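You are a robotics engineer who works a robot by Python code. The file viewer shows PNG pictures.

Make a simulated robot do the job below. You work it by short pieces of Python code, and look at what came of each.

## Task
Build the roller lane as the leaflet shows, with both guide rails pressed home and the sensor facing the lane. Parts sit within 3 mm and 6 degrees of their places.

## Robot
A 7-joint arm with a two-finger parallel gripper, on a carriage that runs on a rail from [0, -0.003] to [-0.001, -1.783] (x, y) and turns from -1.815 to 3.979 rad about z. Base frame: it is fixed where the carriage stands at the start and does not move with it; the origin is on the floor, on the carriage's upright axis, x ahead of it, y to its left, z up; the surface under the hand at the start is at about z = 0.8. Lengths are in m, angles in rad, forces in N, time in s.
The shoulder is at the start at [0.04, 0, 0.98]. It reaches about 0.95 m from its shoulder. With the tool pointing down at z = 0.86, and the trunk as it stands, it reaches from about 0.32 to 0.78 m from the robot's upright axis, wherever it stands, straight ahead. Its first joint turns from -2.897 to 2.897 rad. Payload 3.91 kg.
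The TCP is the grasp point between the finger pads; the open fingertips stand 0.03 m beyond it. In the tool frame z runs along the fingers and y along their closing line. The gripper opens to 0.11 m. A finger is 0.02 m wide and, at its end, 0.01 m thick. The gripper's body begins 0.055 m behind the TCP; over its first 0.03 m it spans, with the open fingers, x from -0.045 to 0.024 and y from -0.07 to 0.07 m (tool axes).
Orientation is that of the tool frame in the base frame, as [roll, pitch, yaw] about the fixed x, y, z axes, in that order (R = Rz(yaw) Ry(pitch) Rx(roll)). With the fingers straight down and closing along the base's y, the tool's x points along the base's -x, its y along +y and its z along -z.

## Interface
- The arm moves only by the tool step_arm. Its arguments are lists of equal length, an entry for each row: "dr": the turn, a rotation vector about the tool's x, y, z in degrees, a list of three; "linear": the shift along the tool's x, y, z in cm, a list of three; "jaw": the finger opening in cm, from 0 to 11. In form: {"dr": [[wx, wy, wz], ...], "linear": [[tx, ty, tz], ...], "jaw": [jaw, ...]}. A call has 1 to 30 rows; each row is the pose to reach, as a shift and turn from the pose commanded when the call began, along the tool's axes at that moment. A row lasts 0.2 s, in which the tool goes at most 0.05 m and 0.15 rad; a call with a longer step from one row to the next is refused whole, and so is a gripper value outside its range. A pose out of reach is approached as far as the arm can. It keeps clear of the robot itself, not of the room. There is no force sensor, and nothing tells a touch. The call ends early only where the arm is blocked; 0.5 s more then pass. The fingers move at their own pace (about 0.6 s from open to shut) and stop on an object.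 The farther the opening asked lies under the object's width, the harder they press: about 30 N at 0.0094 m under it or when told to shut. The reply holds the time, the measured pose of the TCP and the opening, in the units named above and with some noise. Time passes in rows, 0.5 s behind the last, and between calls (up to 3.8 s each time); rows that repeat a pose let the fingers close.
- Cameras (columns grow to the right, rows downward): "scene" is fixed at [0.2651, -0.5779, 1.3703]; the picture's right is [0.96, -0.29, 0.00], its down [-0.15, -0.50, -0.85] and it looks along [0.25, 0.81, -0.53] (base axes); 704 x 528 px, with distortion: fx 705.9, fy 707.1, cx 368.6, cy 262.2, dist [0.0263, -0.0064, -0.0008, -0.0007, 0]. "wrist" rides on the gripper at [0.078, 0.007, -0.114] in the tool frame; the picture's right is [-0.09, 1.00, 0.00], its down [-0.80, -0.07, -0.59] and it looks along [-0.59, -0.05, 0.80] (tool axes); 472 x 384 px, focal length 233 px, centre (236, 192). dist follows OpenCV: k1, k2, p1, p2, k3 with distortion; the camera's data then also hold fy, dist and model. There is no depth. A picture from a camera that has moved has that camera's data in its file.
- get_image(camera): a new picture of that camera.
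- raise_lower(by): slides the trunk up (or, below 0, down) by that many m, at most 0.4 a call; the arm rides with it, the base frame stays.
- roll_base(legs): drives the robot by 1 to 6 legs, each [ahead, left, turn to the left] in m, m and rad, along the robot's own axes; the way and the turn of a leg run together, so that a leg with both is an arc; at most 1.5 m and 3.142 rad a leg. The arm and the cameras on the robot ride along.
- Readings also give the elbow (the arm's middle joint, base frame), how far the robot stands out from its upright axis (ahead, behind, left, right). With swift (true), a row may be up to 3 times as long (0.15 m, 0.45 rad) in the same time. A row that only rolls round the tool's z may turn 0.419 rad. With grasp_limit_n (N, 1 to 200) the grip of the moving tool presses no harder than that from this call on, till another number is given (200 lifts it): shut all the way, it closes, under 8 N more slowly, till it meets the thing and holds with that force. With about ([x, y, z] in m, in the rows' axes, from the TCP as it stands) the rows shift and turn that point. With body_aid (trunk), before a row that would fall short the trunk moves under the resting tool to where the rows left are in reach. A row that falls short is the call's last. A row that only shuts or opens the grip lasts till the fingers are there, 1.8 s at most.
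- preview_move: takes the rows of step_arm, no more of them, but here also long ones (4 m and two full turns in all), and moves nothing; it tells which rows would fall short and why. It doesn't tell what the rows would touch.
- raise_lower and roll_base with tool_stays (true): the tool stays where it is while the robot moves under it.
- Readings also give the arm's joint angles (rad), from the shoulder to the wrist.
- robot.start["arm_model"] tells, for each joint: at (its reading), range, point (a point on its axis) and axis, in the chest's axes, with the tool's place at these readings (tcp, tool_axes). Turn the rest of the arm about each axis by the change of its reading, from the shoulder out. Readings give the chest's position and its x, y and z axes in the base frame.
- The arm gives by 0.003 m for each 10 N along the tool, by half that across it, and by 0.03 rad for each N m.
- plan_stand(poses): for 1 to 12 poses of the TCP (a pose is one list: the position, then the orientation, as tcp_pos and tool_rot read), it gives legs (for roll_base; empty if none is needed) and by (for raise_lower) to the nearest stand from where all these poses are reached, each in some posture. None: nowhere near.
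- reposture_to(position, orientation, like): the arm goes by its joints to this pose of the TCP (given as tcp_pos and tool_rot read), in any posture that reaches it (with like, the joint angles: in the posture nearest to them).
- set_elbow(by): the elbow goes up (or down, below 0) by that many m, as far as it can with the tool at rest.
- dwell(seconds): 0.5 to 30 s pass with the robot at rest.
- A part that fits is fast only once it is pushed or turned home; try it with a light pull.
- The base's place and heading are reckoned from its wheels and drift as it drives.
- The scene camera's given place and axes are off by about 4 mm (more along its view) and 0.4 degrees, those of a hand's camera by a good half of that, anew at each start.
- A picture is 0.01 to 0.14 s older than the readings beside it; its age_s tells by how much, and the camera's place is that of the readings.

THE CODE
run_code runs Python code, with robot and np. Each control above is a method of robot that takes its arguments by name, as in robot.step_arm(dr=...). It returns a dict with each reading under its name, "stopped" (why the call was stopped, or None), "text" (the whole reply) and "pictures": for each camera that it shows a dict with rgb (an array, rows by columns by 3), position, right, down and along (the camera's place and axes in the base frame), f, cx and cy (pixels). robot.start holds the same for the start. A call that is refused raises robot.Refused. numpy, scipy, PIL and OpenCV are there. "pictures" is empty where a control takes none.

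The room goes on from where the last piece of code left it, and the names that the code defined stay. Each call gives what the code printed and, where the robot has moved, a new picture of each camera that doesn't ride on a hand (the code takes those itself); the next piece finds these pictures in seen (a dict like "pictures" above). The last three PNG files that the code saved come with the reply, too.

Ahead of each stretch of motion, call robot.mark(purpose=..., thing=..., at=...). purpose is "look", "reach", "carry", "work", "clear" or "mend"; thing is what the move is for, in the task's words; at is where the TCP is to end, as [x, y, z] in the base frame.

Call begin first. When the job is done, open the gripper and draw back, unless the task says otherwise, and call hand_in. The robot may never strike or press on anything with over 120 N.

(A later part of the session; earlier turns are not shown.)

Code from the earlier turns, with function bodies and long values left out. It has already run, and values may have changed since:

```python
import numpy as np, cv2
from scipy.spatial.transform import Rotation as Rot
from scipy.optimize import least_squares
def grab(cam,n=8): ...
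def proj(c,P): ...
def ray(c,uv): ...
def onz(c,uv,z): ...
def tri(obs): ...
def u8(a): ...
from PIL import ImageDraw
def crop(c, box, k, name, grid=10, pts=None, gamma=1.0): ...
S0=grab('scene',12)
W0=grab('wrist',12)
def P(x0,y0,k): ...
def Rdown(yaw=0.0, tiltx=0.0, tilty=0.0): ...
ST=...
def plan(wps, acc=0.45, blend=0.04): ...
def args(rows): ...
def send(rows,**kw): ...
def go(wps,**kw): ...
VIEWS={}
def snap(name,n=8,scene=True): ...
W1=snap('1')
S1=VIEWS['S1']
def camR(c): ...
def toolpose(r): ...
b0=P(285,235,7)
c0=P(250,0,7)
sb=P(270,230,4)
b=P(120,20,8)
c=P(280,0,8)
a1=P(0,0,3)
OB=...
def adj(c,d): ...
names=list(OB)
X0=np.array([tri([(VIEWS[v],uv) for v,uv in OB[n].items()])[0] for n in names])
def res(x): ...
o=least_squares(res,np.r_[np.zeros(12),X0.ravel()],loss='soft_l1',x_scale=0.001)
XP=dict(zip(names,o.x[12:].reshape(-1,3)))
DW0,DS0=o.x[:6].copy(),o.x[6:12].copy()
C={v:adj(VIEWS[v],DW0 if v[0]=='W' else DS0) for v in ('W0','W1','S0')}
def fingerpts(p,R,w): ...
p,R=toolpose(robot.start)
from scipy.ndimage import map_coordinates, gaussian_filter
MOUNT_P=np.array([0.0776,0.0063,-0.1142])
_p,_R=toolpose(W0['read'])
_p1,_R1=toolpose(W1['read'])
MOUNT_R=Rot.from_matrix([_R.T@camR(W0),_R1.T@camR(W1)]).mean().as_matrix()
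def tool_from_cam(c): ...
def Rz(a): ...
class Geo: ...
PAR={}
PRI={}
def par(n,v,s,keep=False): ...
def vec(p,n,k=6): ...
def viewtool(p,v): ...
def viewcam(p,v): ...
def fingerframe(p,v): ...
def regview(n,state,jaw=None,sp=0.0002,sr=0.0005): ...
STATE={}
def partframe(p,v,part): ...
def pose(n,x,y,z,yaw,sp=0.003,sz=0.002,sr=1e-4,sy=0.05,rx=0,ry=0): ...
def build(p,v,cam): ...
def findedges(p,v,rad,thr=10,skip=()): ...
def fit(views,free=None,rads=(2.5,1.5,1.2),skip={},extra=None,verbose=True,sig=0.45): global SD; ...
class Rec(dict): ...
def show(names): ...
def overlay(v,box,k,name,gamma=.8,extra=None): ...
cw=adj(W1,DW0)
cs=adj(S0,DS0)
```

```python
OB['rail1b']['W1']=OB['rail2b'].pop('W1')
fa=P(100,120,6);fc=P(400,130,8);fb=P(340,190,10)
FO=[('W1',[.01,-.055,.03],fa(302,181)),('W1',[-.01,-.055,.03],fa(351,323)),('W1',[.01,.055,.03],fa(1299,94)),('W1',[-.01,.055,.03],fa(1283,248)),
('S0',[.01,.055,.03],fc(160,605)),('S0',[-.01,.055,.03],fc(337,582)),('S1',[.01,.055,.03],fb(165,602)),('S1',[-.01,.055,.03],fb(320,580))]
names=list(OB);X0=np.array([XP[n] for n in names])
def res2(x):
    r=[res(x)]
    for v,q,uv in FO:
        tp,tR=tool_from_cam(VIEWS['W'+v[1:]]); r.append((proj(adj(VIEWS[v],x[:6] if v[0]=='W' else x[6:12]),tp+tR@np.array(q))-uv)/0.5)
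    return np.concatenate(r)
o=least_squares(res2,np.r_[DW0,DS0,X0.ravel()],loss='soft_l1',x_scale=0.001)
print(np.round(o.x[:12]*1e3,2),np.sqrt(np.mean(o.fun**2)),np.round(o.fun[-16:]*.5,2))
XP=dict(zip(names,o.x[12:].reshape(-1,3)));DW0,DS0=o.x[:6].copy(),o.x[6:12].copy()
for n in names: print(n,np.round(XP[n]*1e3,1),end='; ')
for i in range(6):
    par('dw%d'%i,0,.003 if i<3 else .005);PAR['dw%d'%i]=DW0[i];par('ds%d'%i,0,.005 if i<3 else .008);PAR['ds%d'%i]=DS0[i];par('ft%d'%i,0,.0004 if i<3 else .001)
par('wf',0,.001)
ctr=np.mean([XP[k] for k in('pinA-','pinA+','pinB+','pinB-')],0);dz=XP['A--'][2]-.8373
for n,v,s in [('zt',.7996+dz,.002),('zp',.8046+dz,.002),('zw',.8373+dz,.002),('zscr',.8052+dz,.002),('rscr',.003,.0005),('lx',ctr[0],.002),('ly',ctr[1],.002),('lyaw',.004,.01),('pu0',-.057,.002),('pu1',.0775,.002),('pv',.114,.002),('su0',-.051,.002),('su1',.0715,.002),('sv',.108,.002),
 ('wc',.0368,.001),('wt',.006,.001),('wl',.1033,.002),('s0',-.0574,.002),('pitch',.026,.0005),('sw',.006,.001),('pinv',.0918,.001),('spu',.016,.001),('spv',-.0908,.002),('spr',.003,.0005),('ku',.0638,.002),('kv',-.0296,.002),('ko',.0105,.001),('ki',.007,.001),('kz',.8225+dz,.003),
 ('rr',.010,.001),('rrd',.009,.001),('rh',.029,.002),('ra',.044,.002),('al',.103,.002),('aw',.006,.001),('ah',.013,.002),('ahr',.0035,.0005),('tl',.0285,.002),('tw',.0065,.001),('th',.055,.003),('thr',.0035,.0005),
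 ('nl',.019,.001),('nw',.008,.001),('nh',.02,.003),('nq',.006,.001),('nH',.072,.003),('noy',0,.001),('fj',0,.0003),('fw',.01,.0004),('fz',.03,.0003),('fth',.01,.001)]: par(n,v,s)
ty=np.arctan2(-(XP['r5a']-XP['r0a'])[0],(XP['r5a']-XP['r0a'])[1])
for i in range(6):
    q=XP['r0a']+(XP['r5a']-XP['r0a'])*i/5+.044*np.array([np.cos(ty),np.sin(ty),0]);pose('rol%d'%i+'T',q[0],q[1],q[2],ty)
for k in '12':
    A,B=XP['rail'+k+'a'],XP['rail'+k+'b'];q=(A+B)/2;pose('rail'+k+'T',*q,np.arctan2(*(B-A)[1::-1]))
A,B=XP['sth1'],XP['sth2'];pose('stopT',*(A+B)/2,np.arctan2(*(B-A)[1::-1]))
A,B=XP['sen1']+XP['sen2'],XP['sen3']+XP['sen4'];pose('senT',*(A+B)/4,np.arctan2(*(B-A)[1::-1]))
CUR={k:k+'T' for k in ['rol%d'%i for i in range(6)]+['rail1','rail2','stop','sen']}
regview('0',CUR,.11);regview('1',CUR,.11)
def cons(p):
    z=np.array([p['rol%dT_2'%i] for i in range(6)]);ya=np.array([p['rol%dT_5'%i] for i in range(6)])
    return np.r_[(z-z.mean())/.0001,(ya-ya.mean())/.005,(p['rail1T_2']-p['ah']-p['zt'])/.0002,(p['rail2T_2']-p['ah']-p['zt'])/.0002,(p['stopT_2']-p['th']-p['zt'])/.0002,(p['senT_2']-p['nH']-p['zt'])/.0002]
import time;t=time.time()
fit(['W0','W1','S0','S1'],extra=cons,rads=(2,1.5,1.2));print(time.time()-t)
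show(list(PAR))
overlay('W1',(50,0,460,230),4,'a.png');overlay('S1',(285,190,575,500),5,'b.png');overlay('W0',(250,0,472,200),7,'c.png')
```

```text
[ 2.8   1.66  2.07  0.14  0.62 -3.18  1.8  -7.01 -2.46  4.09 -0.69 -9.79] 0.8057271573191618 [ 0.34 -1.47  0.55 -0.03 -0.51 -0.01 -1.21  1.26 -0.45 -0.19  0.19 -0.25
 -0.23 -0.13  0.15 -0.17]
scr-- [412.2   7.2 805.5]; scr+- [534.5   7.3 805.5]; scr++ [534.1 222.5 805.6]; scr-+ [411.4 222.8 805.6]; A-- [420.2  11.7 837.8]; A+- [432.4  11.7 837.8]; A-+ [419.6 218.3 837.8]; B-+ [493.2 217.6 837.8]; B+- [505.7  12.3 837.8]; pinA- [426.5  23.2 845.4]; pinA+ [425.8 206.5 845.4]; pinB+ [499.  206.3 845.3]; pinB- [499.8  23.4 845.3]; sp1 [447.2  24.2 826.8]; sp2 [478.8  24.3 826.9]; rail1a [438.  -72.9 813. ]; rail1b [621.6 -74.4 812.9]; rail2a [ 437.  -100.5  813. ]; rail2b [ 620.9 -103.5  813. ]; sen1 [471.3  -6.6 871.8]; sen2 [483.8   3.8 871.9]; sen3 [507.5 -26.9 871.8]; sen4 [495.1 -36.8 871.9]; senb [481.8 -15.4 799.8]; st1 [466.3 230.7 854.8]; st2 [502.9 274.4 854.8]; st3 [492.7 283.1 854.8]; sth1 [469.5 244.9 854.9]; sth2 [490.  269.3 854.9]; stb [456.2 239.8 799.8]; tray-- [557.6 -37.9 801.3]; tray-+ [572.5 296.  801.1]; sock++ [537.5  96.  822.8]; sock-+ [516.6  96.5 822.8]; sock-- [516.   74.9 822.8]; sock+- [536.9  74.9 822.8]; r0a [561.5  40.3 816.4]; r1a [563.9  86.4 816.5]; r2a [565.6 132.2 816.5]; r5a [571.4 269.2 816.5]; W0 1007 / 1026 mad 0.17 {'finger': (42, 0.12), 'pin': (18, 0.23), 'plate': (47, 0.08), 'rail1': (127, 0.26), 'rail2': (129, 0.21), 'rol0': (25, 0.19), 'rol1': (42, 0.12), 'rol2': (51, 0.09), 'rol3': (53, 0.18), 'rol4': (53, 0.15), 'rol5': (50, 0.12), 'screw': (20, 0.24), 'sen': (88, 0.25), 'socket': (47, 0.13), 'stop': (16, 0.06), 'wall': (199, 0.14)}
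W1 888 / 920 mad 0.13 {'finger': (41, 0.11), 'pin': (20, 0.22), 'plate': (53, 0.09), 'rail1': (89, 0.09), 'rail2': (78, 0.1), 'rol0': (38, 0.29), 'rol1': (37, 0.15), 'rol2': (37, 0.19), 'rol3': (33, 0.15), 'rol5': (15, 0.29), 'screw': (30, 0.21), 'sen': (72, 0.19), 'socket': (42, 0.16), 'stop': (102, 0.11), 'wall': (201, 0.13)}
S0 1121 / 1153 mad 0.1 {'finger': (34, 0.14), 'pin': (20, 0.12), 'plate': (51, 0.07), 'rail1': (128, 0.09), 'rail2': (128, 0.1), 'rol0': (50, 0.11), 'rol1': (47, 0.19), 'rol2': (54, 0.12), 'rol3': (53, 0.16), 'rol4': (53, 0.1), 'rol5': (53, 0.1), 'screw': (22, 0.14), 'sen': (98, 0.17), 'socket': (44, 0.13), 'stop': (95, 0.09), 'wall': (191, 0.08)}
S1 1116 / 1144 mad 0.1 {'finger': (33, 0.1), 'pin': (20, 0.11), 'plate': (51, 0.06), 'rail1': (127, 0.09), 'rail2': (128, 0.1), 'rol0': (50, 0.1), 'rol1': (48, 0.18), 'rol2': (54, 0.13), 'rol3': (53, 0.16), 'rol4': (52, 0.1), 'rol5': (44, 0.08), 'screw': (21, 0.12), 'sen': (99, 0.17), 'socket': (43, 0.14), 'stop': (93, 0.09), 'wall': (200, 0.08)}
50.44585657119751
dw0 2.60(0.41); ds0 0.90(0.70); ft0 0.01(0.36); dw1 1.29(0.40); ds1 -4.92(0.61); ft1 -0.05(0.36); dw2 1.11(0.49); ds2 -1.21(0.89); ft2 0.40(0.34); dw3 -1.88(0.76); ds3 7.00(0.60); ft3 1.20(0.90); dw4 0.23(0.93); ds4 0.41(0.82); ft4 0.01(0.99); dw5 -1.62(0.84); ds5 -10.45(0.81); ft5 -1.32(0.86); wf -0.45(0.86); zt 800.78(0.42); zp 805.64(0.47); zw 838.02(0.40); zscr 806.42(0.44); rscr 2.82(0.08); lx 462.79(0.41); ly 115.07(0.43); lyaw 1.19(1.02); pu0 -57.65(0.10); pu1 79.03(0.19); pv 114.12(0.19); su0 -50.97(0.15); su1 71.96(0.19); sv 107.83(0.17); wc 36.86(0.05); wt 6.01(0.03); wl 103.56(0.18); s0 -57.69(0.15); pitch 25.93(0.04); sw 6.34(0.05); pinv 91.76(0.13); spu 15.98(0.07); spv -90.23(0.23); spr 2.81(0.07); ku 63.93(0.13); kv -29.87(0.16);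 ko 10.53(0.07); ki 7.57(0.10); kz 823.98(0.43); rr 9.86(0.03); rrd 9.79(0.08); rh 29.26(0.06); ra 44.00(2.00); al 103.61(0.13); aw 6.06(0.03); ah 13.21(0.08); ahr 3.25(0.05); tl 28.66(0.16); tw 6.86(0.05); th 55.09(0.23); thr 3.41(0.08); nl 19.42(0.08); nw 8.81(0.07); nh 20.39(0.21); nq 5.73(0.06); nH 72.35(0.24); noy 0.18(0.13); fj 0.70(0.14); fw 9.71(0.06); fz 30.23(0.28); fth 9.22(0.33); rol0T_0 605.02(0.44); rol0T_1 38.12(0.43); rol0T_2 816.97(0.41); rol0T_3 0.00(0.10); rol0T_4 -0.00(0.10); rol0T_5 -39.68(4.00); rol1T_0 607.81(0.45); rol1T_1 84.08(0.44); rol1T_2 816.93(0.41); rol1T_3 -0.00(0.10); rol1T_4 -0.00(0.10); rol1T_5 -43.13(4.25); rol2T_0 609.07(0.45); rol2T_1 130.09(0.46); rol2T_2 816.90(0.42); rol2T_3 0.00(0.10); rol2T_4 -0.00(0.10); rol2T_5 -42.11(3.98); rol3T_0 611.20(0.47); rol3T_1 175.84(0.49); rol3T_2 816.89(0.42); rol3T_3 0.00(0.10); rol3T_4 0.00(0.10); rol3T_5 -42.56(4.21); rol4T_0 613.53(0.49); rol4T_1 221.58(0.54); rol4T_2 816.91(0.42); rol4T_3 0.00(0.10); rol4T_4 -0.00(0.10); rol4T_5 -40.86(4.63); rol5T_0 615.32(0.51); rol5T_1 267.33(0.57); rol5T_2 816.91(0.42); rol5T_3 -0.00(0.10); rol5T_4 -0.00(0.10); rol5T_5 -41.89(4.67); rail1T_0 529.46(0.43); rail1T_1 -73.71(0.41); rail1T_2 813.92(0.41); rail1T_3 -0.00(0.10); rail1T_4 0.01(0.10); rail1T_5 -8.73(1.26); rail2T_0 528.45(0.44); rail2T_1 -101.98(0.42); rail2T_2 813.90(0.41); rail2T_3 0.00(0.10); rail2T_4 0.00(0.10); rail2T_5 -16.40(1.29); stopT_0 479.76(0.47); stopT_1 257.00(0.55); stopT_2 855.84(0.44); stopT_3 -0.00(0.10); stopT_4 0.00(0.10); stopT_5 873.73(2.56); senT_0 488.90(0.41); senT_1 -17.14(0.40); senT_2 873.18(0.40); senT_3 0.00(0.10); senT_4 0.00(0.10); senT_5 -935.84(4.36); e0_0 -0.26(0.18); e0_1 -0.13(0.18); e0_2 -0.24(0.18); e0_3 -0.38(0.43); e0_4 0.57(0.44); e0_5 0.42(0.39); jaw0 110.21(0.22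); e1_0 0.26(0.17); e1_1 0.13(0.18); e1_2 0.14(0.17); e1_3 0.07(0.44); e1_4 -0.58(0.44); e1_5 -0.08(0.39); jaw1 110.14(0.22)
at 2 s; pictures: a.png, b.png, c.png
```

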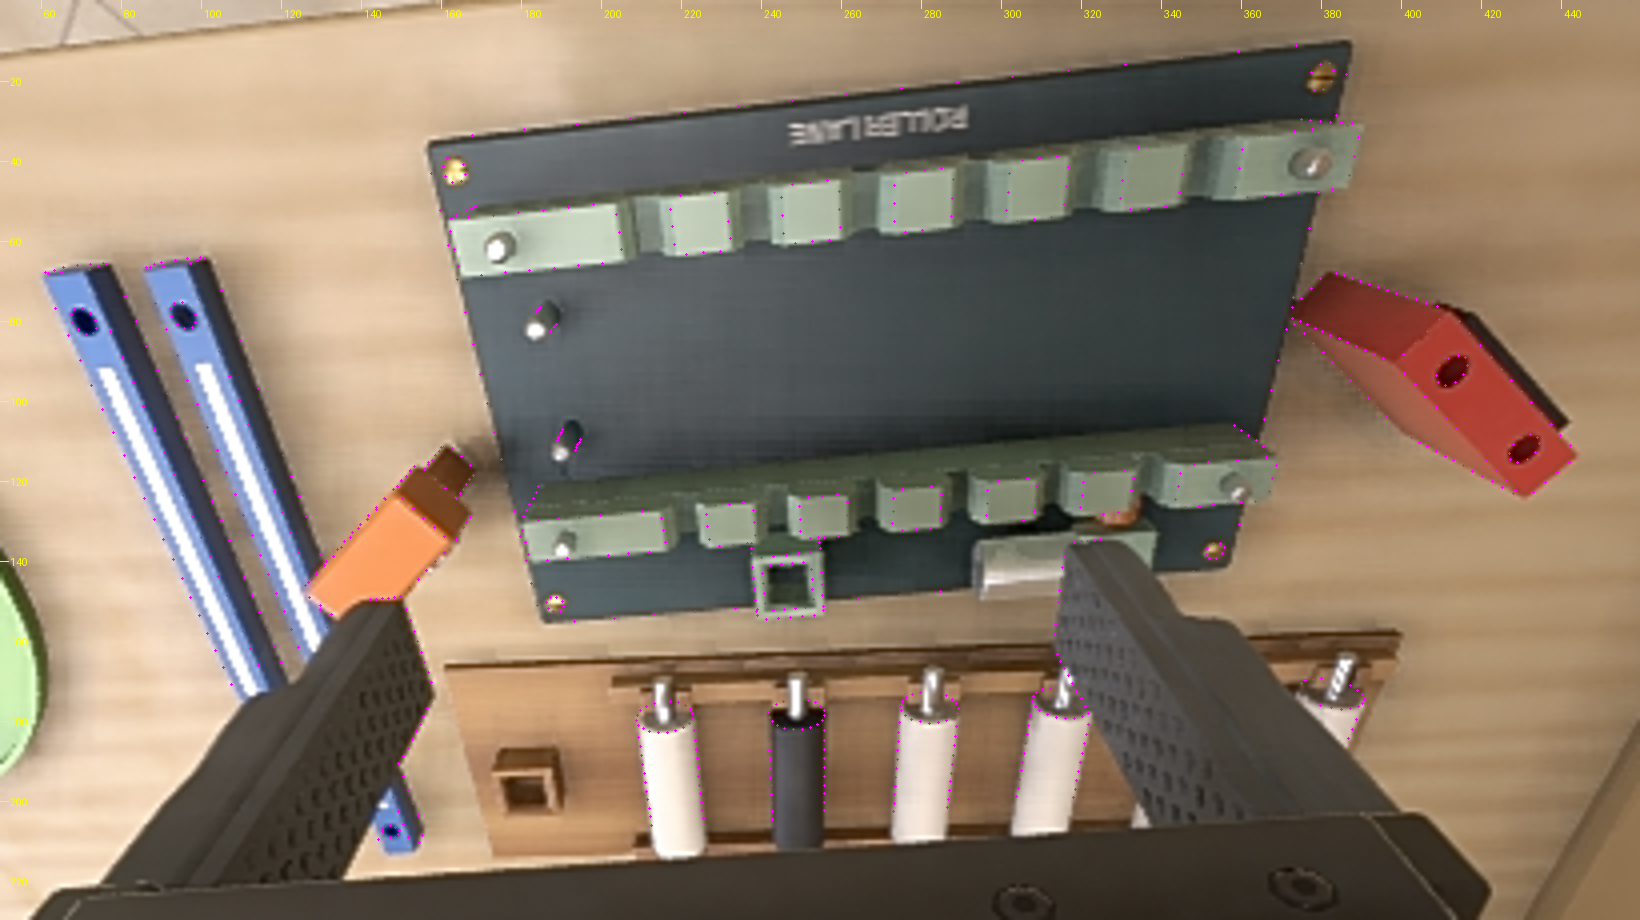

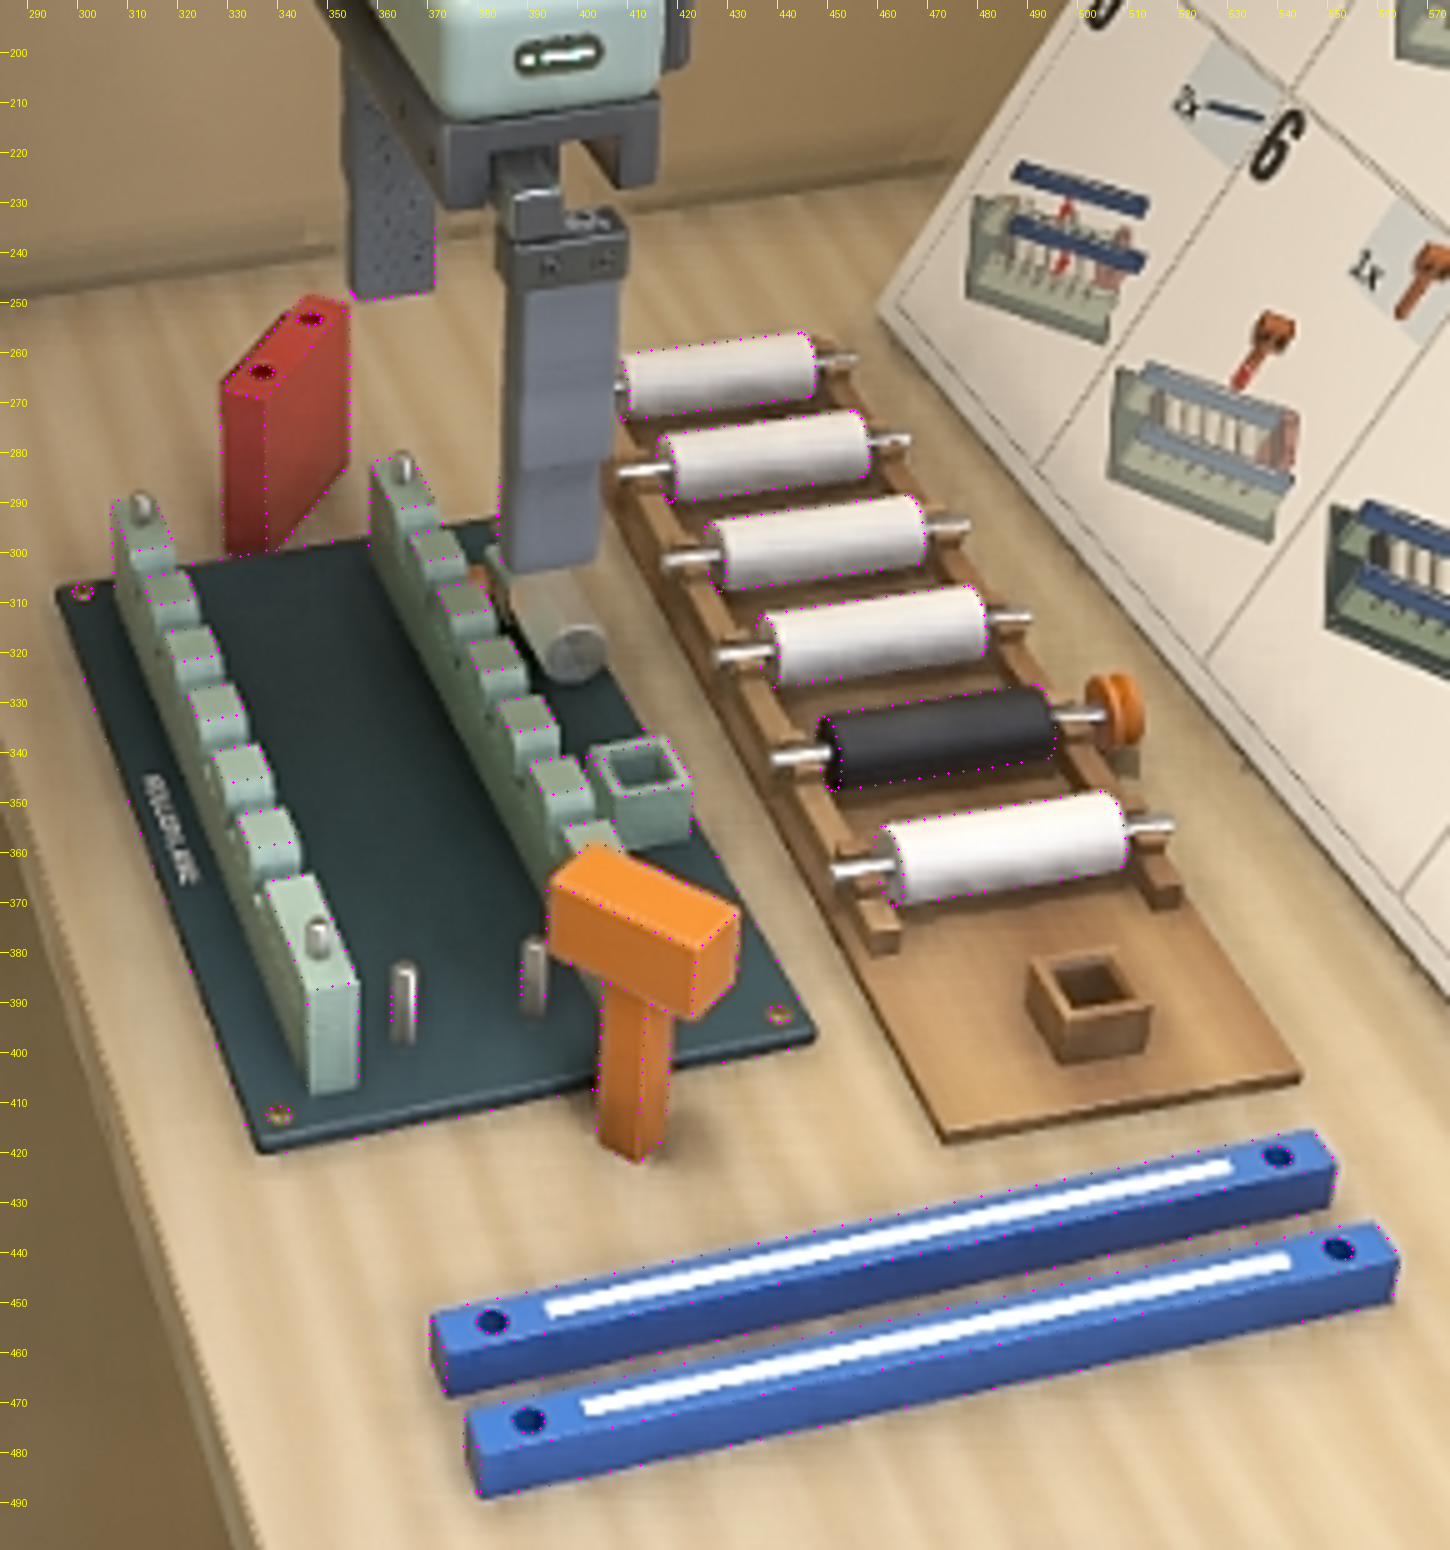

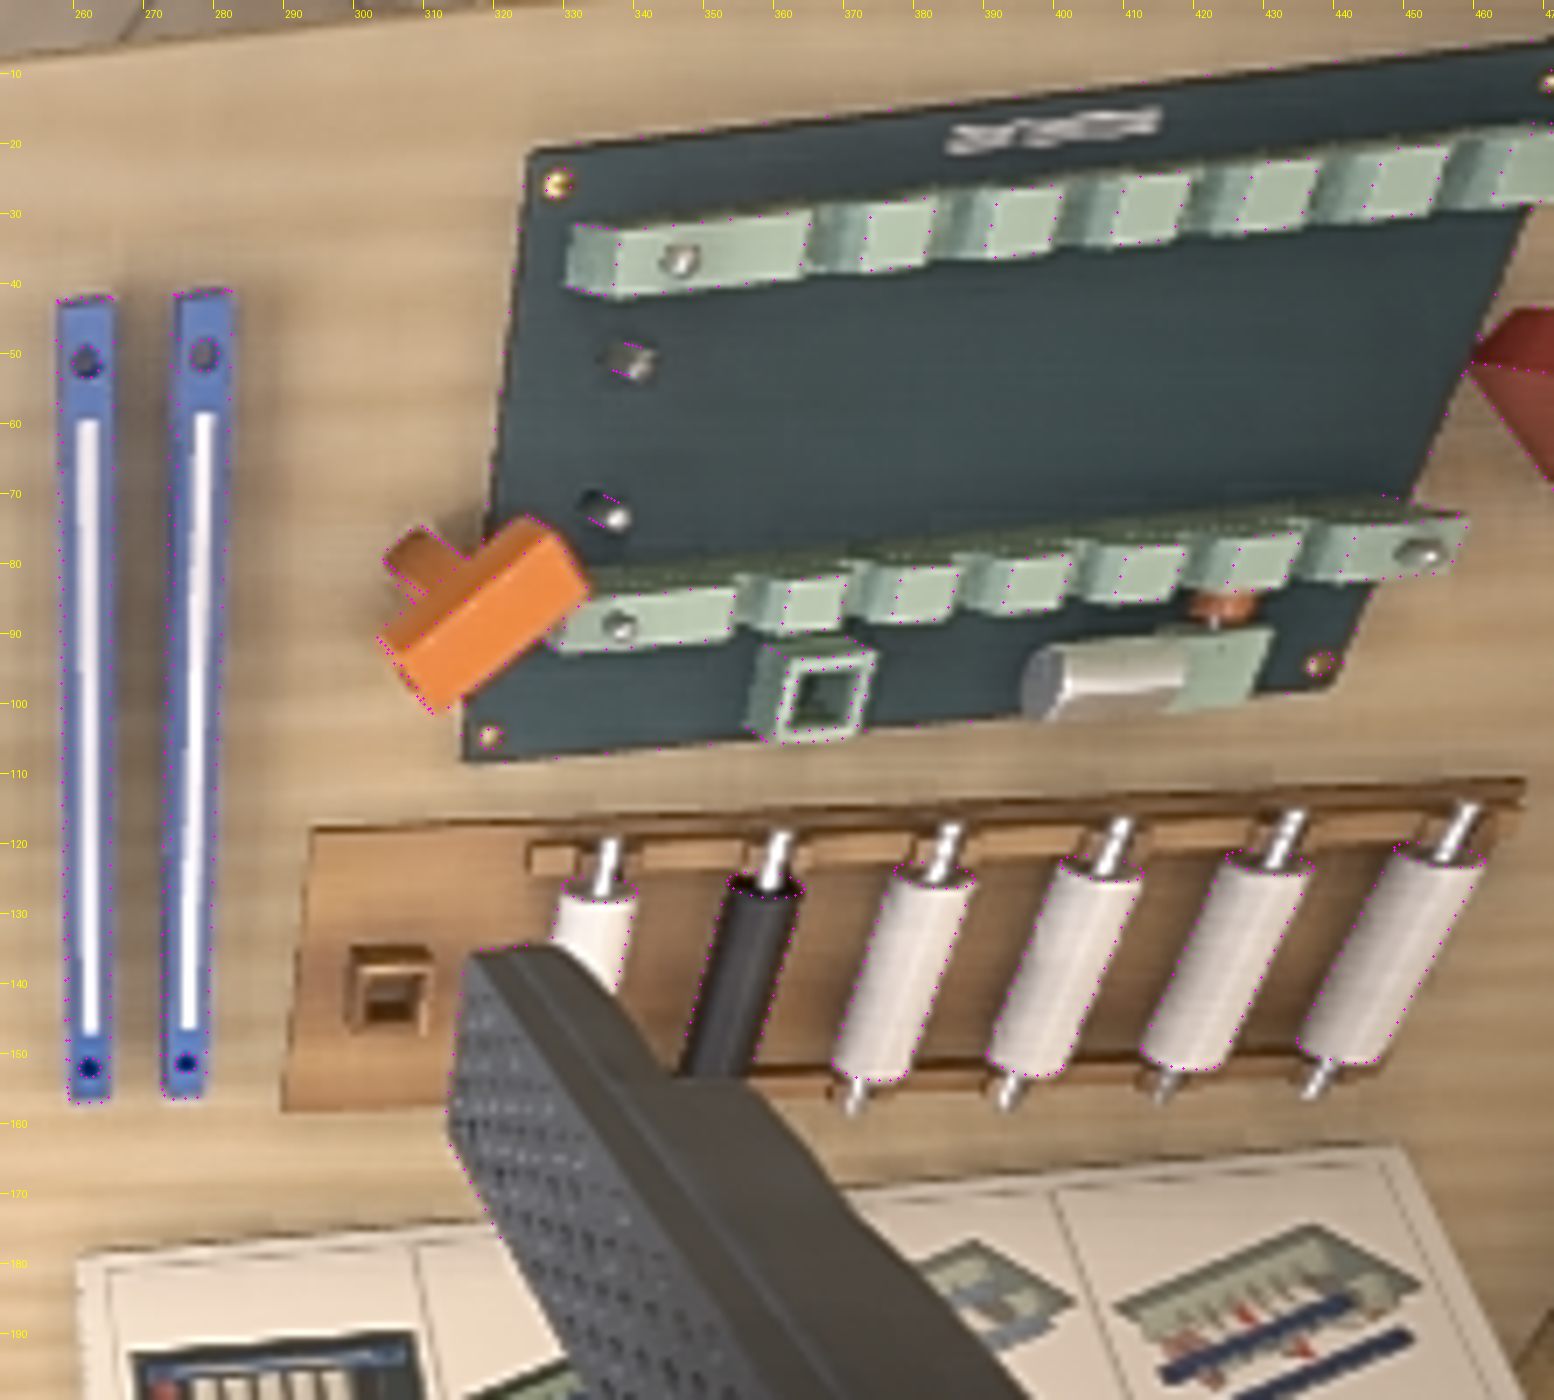

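```python
def onplane(c,uv,n,d):
    r_=ray(c,uv);p=np.array(c['position']);return p+r_*((d-p@n)/(r_@n))
cw=viewcam(PAR,'W1');cs=viewcam(PAR,'S0')
print('slot bottom B',[np.round(onplane(cw,uv,np.array([1.,0,0]),PAR['lx']+PAR['wc']-PAR['wt'])*1e3,1) for uv in (b(805,828),b(995,810),c(68,945),c(252,930),c(435,913))])
print('slot bottom A',[np.round(onplane(cs,uv,np.array([1.,0,0]),PAR['lx']-PAR['wc']-PAR['wt'])*1e3,1) for uv in (b0(362,950),b0(324,857),b0(290,770),b0(193,528))])
o,F=fingerframe(PAR,'S0')
for uv in (fc(548,265),fc(1066,205),fc(565,30),fc(735,475),fc(1015,432),fc(745,205)): print('body x=+.024/.012',np.round(F.T@(onplane(cs,uv,F[:,0],F[:,0]@o+.024)-o)*1e3,1),np.round(F.T@(onplane(cs,uv,F[:,0],F[:,0]@o+.012)-o)*1e3,1))
o,F=fingerframe(PAR,'W1')
for uv in (a1(210,675),a1(1182,612)): print('body w',np.round(F.T@(onplane(cw,uv,F[:,0],F[:,0]@o+.024)-o)*1e3,1))
def actual():
    c=robot.get_image(camera='wrist')['pictures']['wrist'];tp,tR=tool_from_cam(c);f=vec(PAR,'ft')
    o,F=tp+tR@f[:3],Rot.from_matrix(tR)*Rot.from_rotvec(f[3:])
    print('  actual',np.round(o*1e3,1),'minus cmd',np.round((o-ST['p'])*1e3,2),np.round((F*ST['R'].inv()).as_rotvec(degrees=True),2));return o,F
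actual()
def T(n): return vec(PAR,n+'_')
q=T('rol1T')
robot.mark(purpose="reach",thing="black drive roller",at=[float(q[0]),float(q[1]),float(q[2]+.024)])
r=go([dict(p=[q[0]-.02,q[1],0.94],R=Rdown(-2.4),jaw=4.4,blend=.05),dict(p=[q[0],q[1],0.885],jaw=3.6)])
actual();snap('2');regview('2',CUR)
overlay('W2',(60,0,420,230),4,'a.png')
```

```text
slot bottom B [array([493.6,  56.6, 826.8]), array([493.6,  84. , 826.2]), array([493.6, 133.9, 828.3]), array([493.6, 159.4, 828.6]), array([493.6, 184.7, 828.1])]
slot bottom A [array([419.9,  56. , 827.6]), array([419.9,  82.8, 826.9]), array([419.9, 107.9, 827.1]), array([419.9, 186.8, 826.1])]
body x=+.024/.012 [ 24.  -58.6 -56.6] [ 12.  -33.5 -44.8]
body x=+.024/.012 [  24.  -132.9  -91.6] [  12.  -112.8  -82.2]
body x=+.024/.012 [ 24.  -57.8 -75.4] [ 12.  -32.6 -64.8]
body x=+.024/.012 [ 24.  -92.9 -54.5] [ 12.  -70.1 -42.5]
body x=+.024/.012 [  24.  -130.6  -74.9] [  12.  -110.4  -64.3]
body x=+.024/.012 [ 24.  -89.8 -74.2] [ 12.  -66.8 -63.6]
body w [ 24.  -53.3 -57. ]
body w [ 24.   54.7 -57.2]
  actual [474.7  74.6 974.2] minus cmd [-0.28 -0.4  -0.78] [-0.11  0.13  0.02]
rows 7 t 4.1 tcp [0.6086, 0.0833, 0.8853] err mm [ 0.8 -0.8  0.3] rot err deg [-0.04 -0.06 -0.1 ] grip 0.0354 stopped None
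  actual [607.6  82.7 884.5] minus cmd [-0.19 -1.38 -0.49] [0.04 0.13 0.12]
at 4 s; pictures: scene, a.png
```

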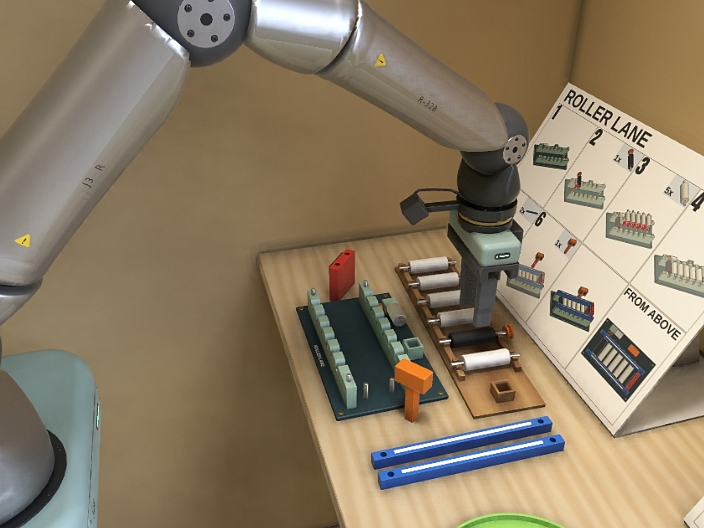

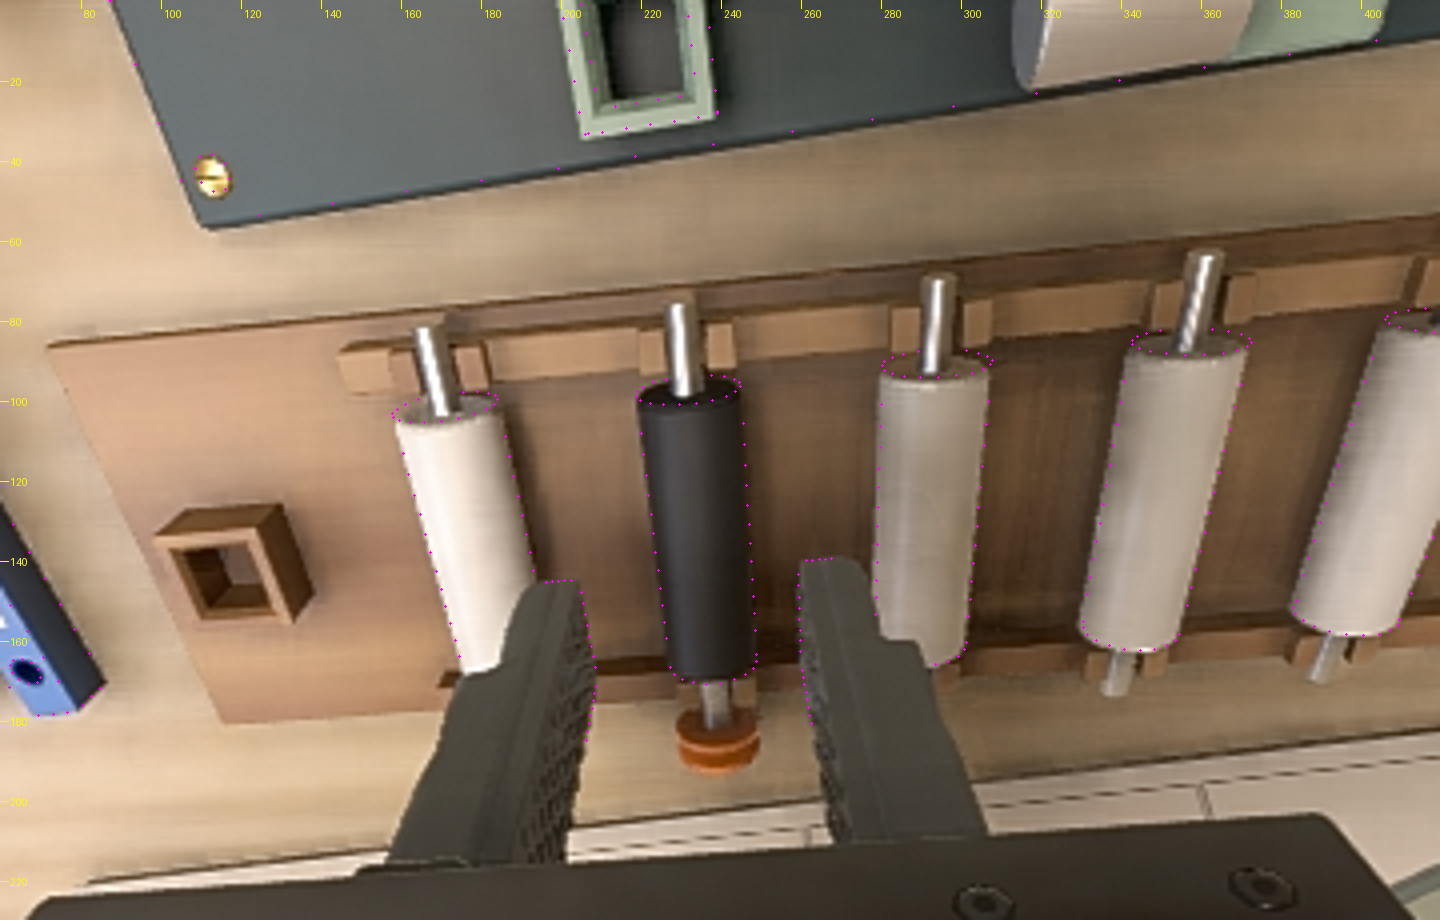

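```python
src=open('fit.py').read()
src=src.replace("G.rect(a-si,a+si,b-si,b+si,p['kz'],4,4);","")
src=src.replace("        if v[0]=='S' and g*cl[1]>j: G.seg([sx*fw,g*j,fz],[sx*fw,g*j,0.008],8)\n","")
src=src.replace("PAR={};PRI={}","if 'PAR' not in globals(): PAR={};PRI={}").replace("STATE={}","if 'STATE' not in globals(): STATE={}")
src=src.replace("def regview(n,state,jaw=None,sp=0.0002,sr=0.0005)","def regview(n,state,jaw=None,sp=0.0003,sr=0.001)")
open('fit.py','w').write(src);exec(src)
for n in '012':
    for i in range(6): PRI['e%s_%d'%(n,i)]=(0,.0003 if i<3 else .001)
fit(['W0','W1','W2','S0','S1','S2'],extra=cons,rads=(2,1.2,1.0))
KEY=['dw*','ft*','wf','zt','zp','zw','lx','ly','lyaw','wc','wt','wl','s0','pitch','pinv','spu','spv','ku','kv','ko','kz','rr','rrd','rh','fj','fw','fz']
show(KEY+['e*','jaw*'])
for k in CUR: print(k,np.round(T(k+'T')*1e3,1))
overlay('W2',(140,0,400,200),6,'a.png');overlay('S2',(390,200,560,420),7,'b.png')
```

```text
W0 987 / 1009 mad 0.17 {'finger': (42, 0.12), 'pin': (18, 0.22), 'plate': (47, 0.07), 'rail1': (127, 0.27), 'rail2': (129, 0.24), 'rol0': (24, 0.23), 'rol1': (42, 0.12), 'rol2': (51, 0.09), 'rol3': (52, 0.15), 'rol4': (52, 0.16), 'rol5': (50, 0.11), 'screw': (20, 0.29), 'sen': (87, 0.27), 'socket': (31, 0.14), 'stop': (16, 0.06), 'wall': (199, 0.13)}
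W1 876 / 906 mad 0.13 {'finger': (41, 0.1), 'pin': (20, 0.25), 'plate': (53, 0.09), 'rail1': (89, 0.1), 'rail2': (78, 0.11), 'rol0': (38, 0.38), 'rol1': (38, 0.14), 'rol2': (37, 0.18), 'rol3': (33, 0.15), 'rol5': (17, 0.25), 'screw': (30, 0.23), 'sen': (72, 0.19), 'socket': (28, 0.17), 'stop': (102, 0.09), 'wall': (200, 0.14)}
W2 433 / 457 mad 0.15 {'finger': (39, 0.22), 'plate': (19, 0.16), 'rail1': (60, 0.1), 'rail2': (43, 0.12), 'rol0': (35, 0.14), 'rol1': (42, 0.23), 'rol2': (42, 0.21), 'rol3': (53, 0.16), 'rol4': (51, 0.22), 'rol5': (23, 0.09), 'screw': (8, 0.18), 'socket': (18, 0.09)}
S0 1110 / 1137 mad 0.11 {'finger': (34, 0.18), 'pin': (20, 0.09), 'plate': (51, 0.1), 'rail1': (128, 0.09), 'rail2': (128, 0.1), 'rol0': (50, 0.14), 'rol1': (48, 0.18), 'rol2': (54, 0.13), 'rol3': (53, 0.15), 'rol4': (54, 0.12), 'rol5': (53, 0.11), 'screw': (24, 0.17), 'sen': (98, 0.17), 'socket': (28, 0.12), 'stop': (95, 0.1), 'wall': (192, 0.08)}
S1 1100 / 1128 mad 0.1 {'finger': (33, 0.11), 'pin': (20, 0.09), 'plate': (51, 0.09), 'rail1': (127, 0.08), 'rail2': (128, 0.09), 'rol0': (50, 0.13), 'rol1': (48, 0.19), 'rol2': (54, 0.13), 'rol3': (53, 0.15), 'rol4': (52, 0.12), 'rol5': (44, 0.1), 'screw': (21, 0.13), 'sen': (99, 0.15), 'socket': (27, 0.13), 'stop': (93, 0.09), 'wall': (200, 0.08)}
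S2 1062 / 1096 mad 0.1 {'finger': (18, 0.4), 'pin': (20, 0.09), 'plate': (51, 0.09), 'rail1': (127, 0.08), 'rail2': (128, 0.09), 'rol0': (52, 0.14), 'rol1': (41, 0.18), 'rol2': (38, 0.17), 'rol3': (39, 0.17), 'rol4': (51, 0.15), 'rol5': (53, 0.12), 'screw': (24, 0.15), 'sen': (99, 0.16), 'socket': (28, 0.12), 'stop': (92, 0.09), 'wall': (201, 0.08)}
dw0 2.88(0.41); ft0 0.07(0.36); dw1 1.23(0.40); ft1 -0.04(0.36); dw2 0.58(0.47); ft2 0.36(0.35); dw3 -2.69(0.85); ft3 0.66(0.93); dw4 -1.27(1.03); ft4 -0.02(1.00); dw5 -0.26(0.92); ft5 -0.60(0.88); wf -0.45(0.84); zt 800.75(0.42); zp 805.27(0.44); zw 837.92(0.40); lx 463.07(0.41); ly 115.13(0.43); lyaw -0.56(1.10); wc 36.90(0.05); wt 6.01(0.03); wl 103.70(0.17); s0 -57.70(0.14); pitch 25.95(0.04); pinv 91.81(0.12); spu 16.01(0.07); spv -90.33(0.22); ku 63.81(0.11); kv -30.02(0.12); ko 10.48(0.05); kz 824.05(0.42); rr 9.94(0.02); rrd 9.80(0.06); rh 29.21(0.05); fj 0.80(0.12); fw 9.75(0.06); fz 30.20(0.28); fth 10.00(1.00); e0_0 -0.31(0.24); e0_1 -0.26(0.26); e0_2 -0.33(0.25); e0_3 -0.40(0.70); e0_4 1.08(0.75); e0_5 0.69(0.62); jaw0 110.28(0.20); e1_0 0.52(0.20); e1_1 0.09(0.21); e1_2 -0.12(0.19); e1_3 0.08(0.73); e1_4 -0.97(0.76); e1_5 0.07(0.61); jaw1 110.20(0.20); e2_0 -0.23(0.22); e2_1 0.18(0.22); e2_2 0.25(0.21); e2_3 -0.44(0.71); e2_4 -0.19(0.89); e2_5 -0.21(0.65); jaw2 35.32(0.21)
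rol0 [605.3  38.  816.8  -0.   -0.  -45. ]
rol1 [608.   83.9 816.8  -0.   -0.  -46.9]
rol2 [609.4 129.9 816.8  -0.   -0.  -45.5]
rol3 [611.7 175.7 816.8  -0.   -0.  -46.5]
rol4 [614.  221.5 816.8   0.   -0.  -45.3]
rol5 [615.9 267.1 816.8  -0.   -0.  -46.1]
rail1 [529.4 -74.  813.9  -0.    0.  -10.3]
rail2 [ 528.4 -102.3  813.9    0.     0.   -18.2]
stop [480.3 257.2 855.7  -0.    0.  872.6]
sen [ 489.   -17.2  873.1    0.    -0.  -937.6]
at 4 s; pictures: a.png, b.png
```

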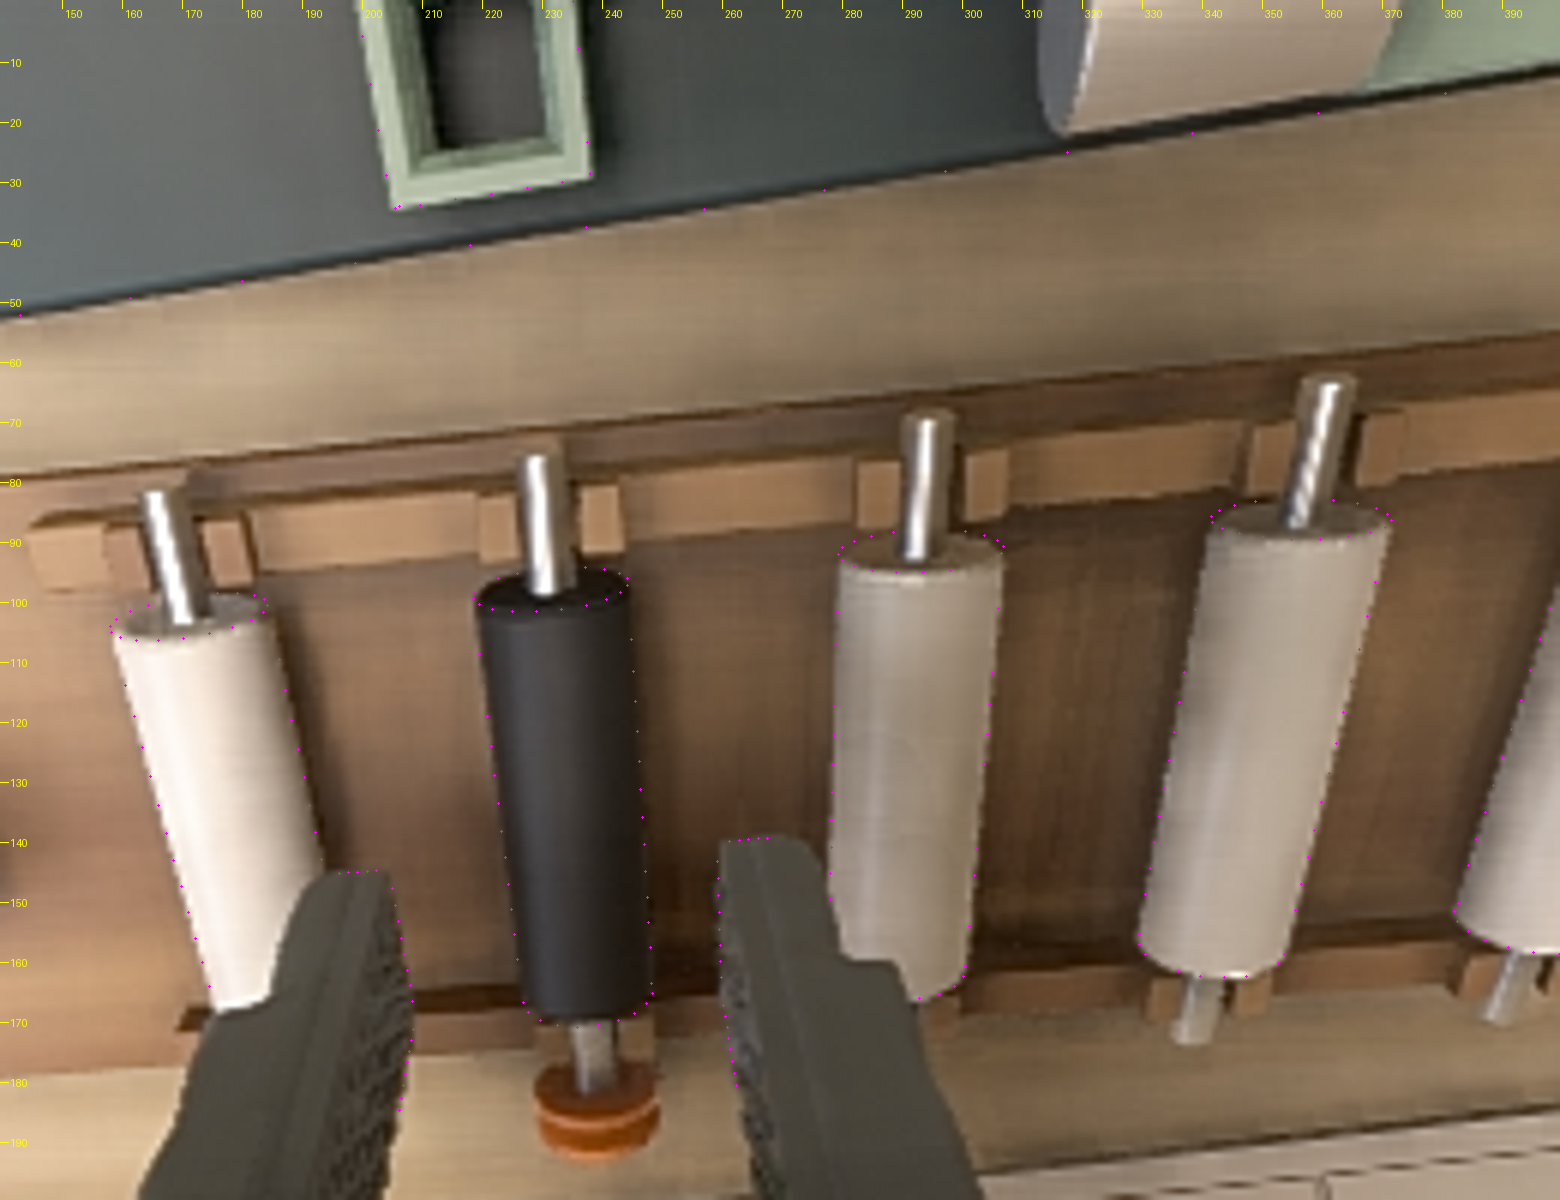

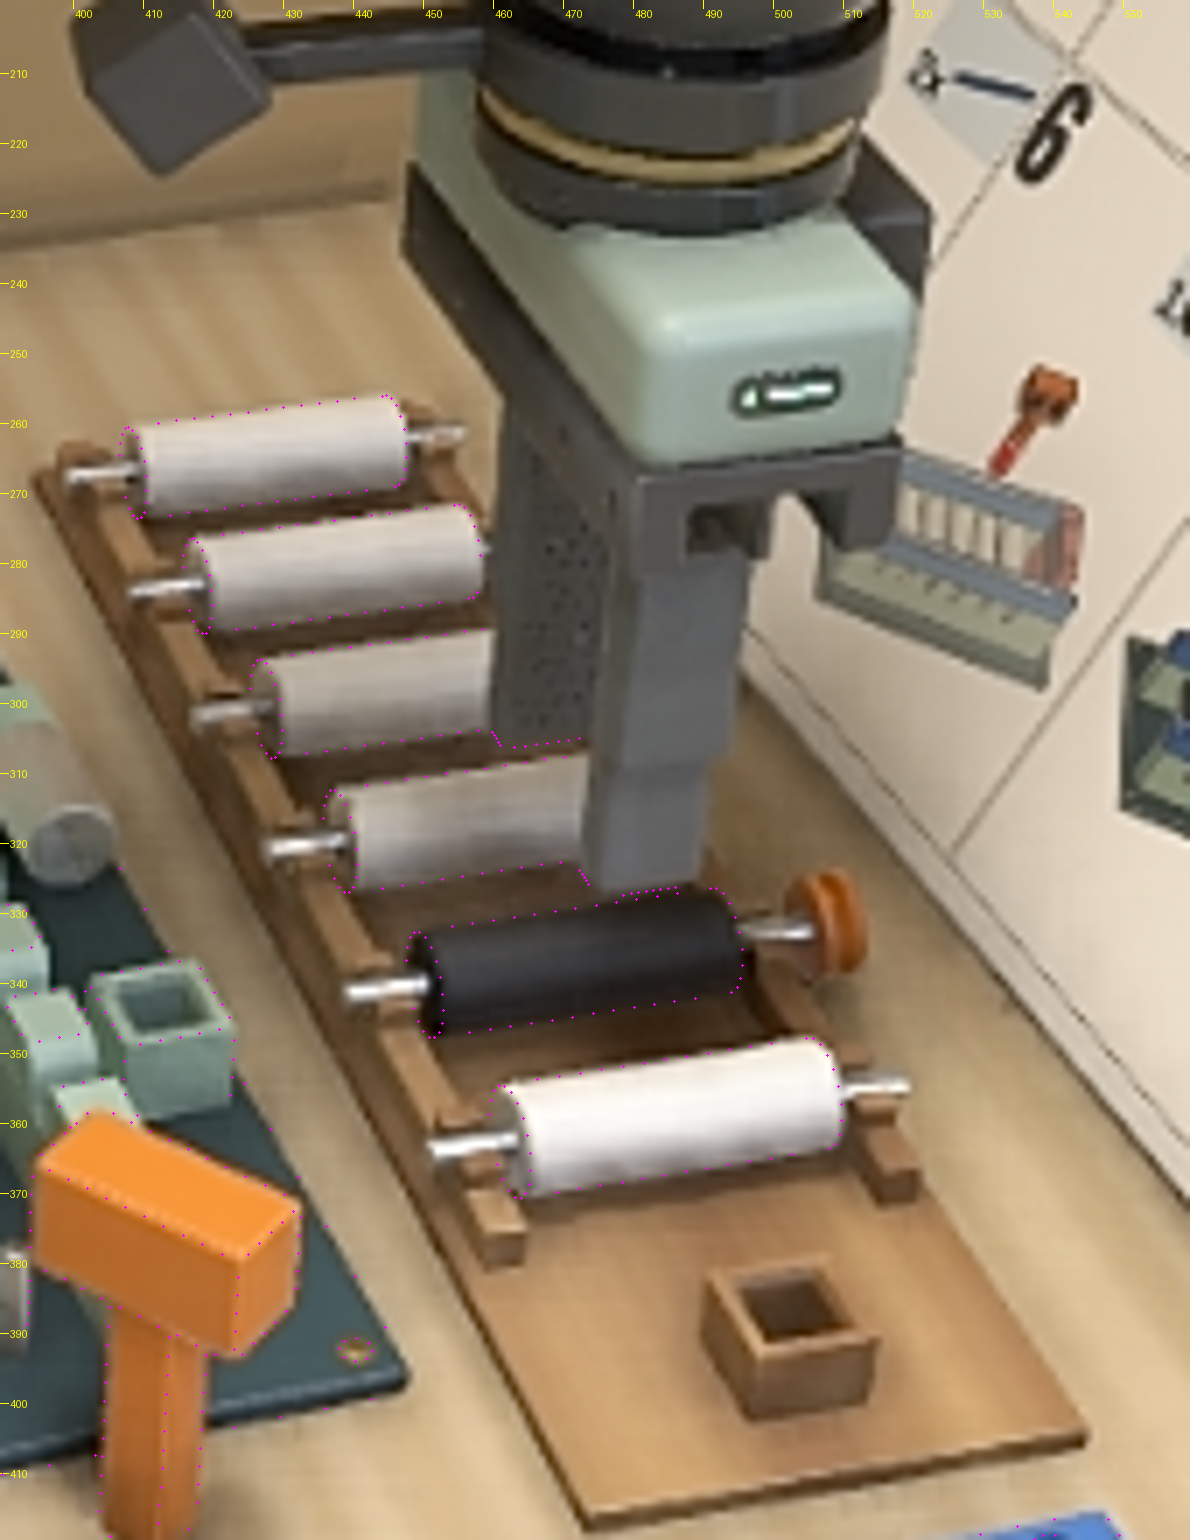

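```python
ST['p']=ST['p']+np.array([-.0002,-.0009,-.0005])
def grip(j,**kw): return send([(ST['p'],ST['R'],j)],**kw)
def lane(u,v,z): return np.array([PAR['lx'],PAR['ly'],0])+Rz(PAR['lyaw'])@np.array([u,v,z])
def slot(i,z): return lane(0,PAR['s0']+i*PAR['pitch'],z)
q=T('rol1T')
go([dict(p=[q[0],q[1],q[2]+.025],R=Rdown(np.degrees(q[5])),jaw=3.4,v=.12)])
og,Fg=actual()
grip(1.0)
s=slot(5,0)
robot.mark(purpose="carry",thing="black drive roller",at=[float(s[0]),float(s[1]),0.855])
go([dict(p=[q[0],q[1],0.905],v=.15,blend=.03),dict(p=[s[0],s[1],0.905],R=Rdown(np.degrees(PAR['lyaw'])),blend=.02),dict(p=[s[0],s[1],0.853+.025],v=.1)])
actual();snap('3')
def held(name,part,o,F,sr=(1e-4,.02,.02),sp=.001):
    g=T(CUR[part]);Fm=F.as_matrix()@np.diag([-1.,1,-1]);l=Fm.T@(g[:3]-o);Rl=Fm.T@Rz(g[5]);ya=np.arctan2(Rl[1,0],Rl[0,0])
    for i,(a,s_) in enumerate(zip((l[0],l[1],l[2],0,0,ya),(sp,sp,sp)+tuple(sr))): par(name+'_%d'%i,a,s_)
    CUR[part]=name;print(name,np.round(T(name)*1e3,1))
held('Hrol1','rol1',og,Fg);regview('3',CUR)
fit(['W3','S3'],free=['Hrol1*','e3*','jaw3'],rads=(2,1.2));show(['Hrol1*','e3*','jaw3'])
overlay('W3',(100,20,380,220),5,'a.png');overlay('S3',(285,200,460,400),7,'b.png')
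```

```text
rows 4 t 5.3 tcp [0.6088, 0.0857, 0.8416] err mm [ 0.8  1.8 -0.2] rot err deg [-0.03  0.06  0.19] grip 0.0346 stopped None
  actual [609.5  85.3 841.9] minus cmd [1.45 1.45 0.11] [0.03 0.15 0.21]
rows 1 t 5.8 tcp [0.6088, 0.0853, 0.8418] err mm [ 0.8  1.4 -0. ] rot err deg [ 0.1   0.11 -0.1 ] grip 0.0187 stopped None
rows 9 t 8.1 tcp [0.465, 0.189, 0.8792] err mm [1.9 1.8 1.2] rot err deg [ 0.21 -0.17  0.07] grip 0.0187 stopped None
  actual [462.9 187.9 878.5] minus cmd [-0.17  0.72  0.54] [ 0.05 -0.01  0.04]
Hrol1 [ -1.3  -1.5 -25.1   0.    0.   -3.7]
W3 436 / 468 mad 0.19 {'finger': (31, 0.52), 'pin': (20, 0.35), 'plate': (41, 0.18), 'rail1': (8, 0.04), 'rol1': (43, 0.39), 'screw': (16, 0.33), 'sen': (27, 0.13), 'socket': (15, 0.26), 'stop': (86, 0.18), 'wall': (149, 0.15)}
S3 971 / 998 mad 0.11 {'finger': (13, 0.58), 'pin': (20, 0.1), 'plate': (49, 0.09), 'rail1': (127, 0.08), 'rail2': (128, 0.09), 'rol0': (53, 0.16), 'rol1': (39, 0.39), 'rol2': (54, 0.12), 'rol3': (53, 0.15), 'rol4': (53, 0.11), 'rol5': (53, 0.11), 'screw': (21, 0.12), 'sen': (99, 0.16), 'socket': (28, 0.12), 'stop': (12, 0.14), 'wall': (169, 0.08)}
Hrol1_0 -0.75(0.18); Hrol1_1 -0.37(0.14); Hrol1_2 -24.67(0.25); Hrol1_3 0.00(0.10); Hrol1_4 9.59(7.19); Hrol1_5 4.87(7.15); e3_0 1.05(0.05); e3_1 -0.72(0.05); e3_2 -0.27(0.08); e3_3 -0.22(0.50); e3_4 -0.98(0.75); e3_5 0.06(0.31); jaw3 18.57(0.18)
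at 8 s; pictures: scene, a.png, b.png
```

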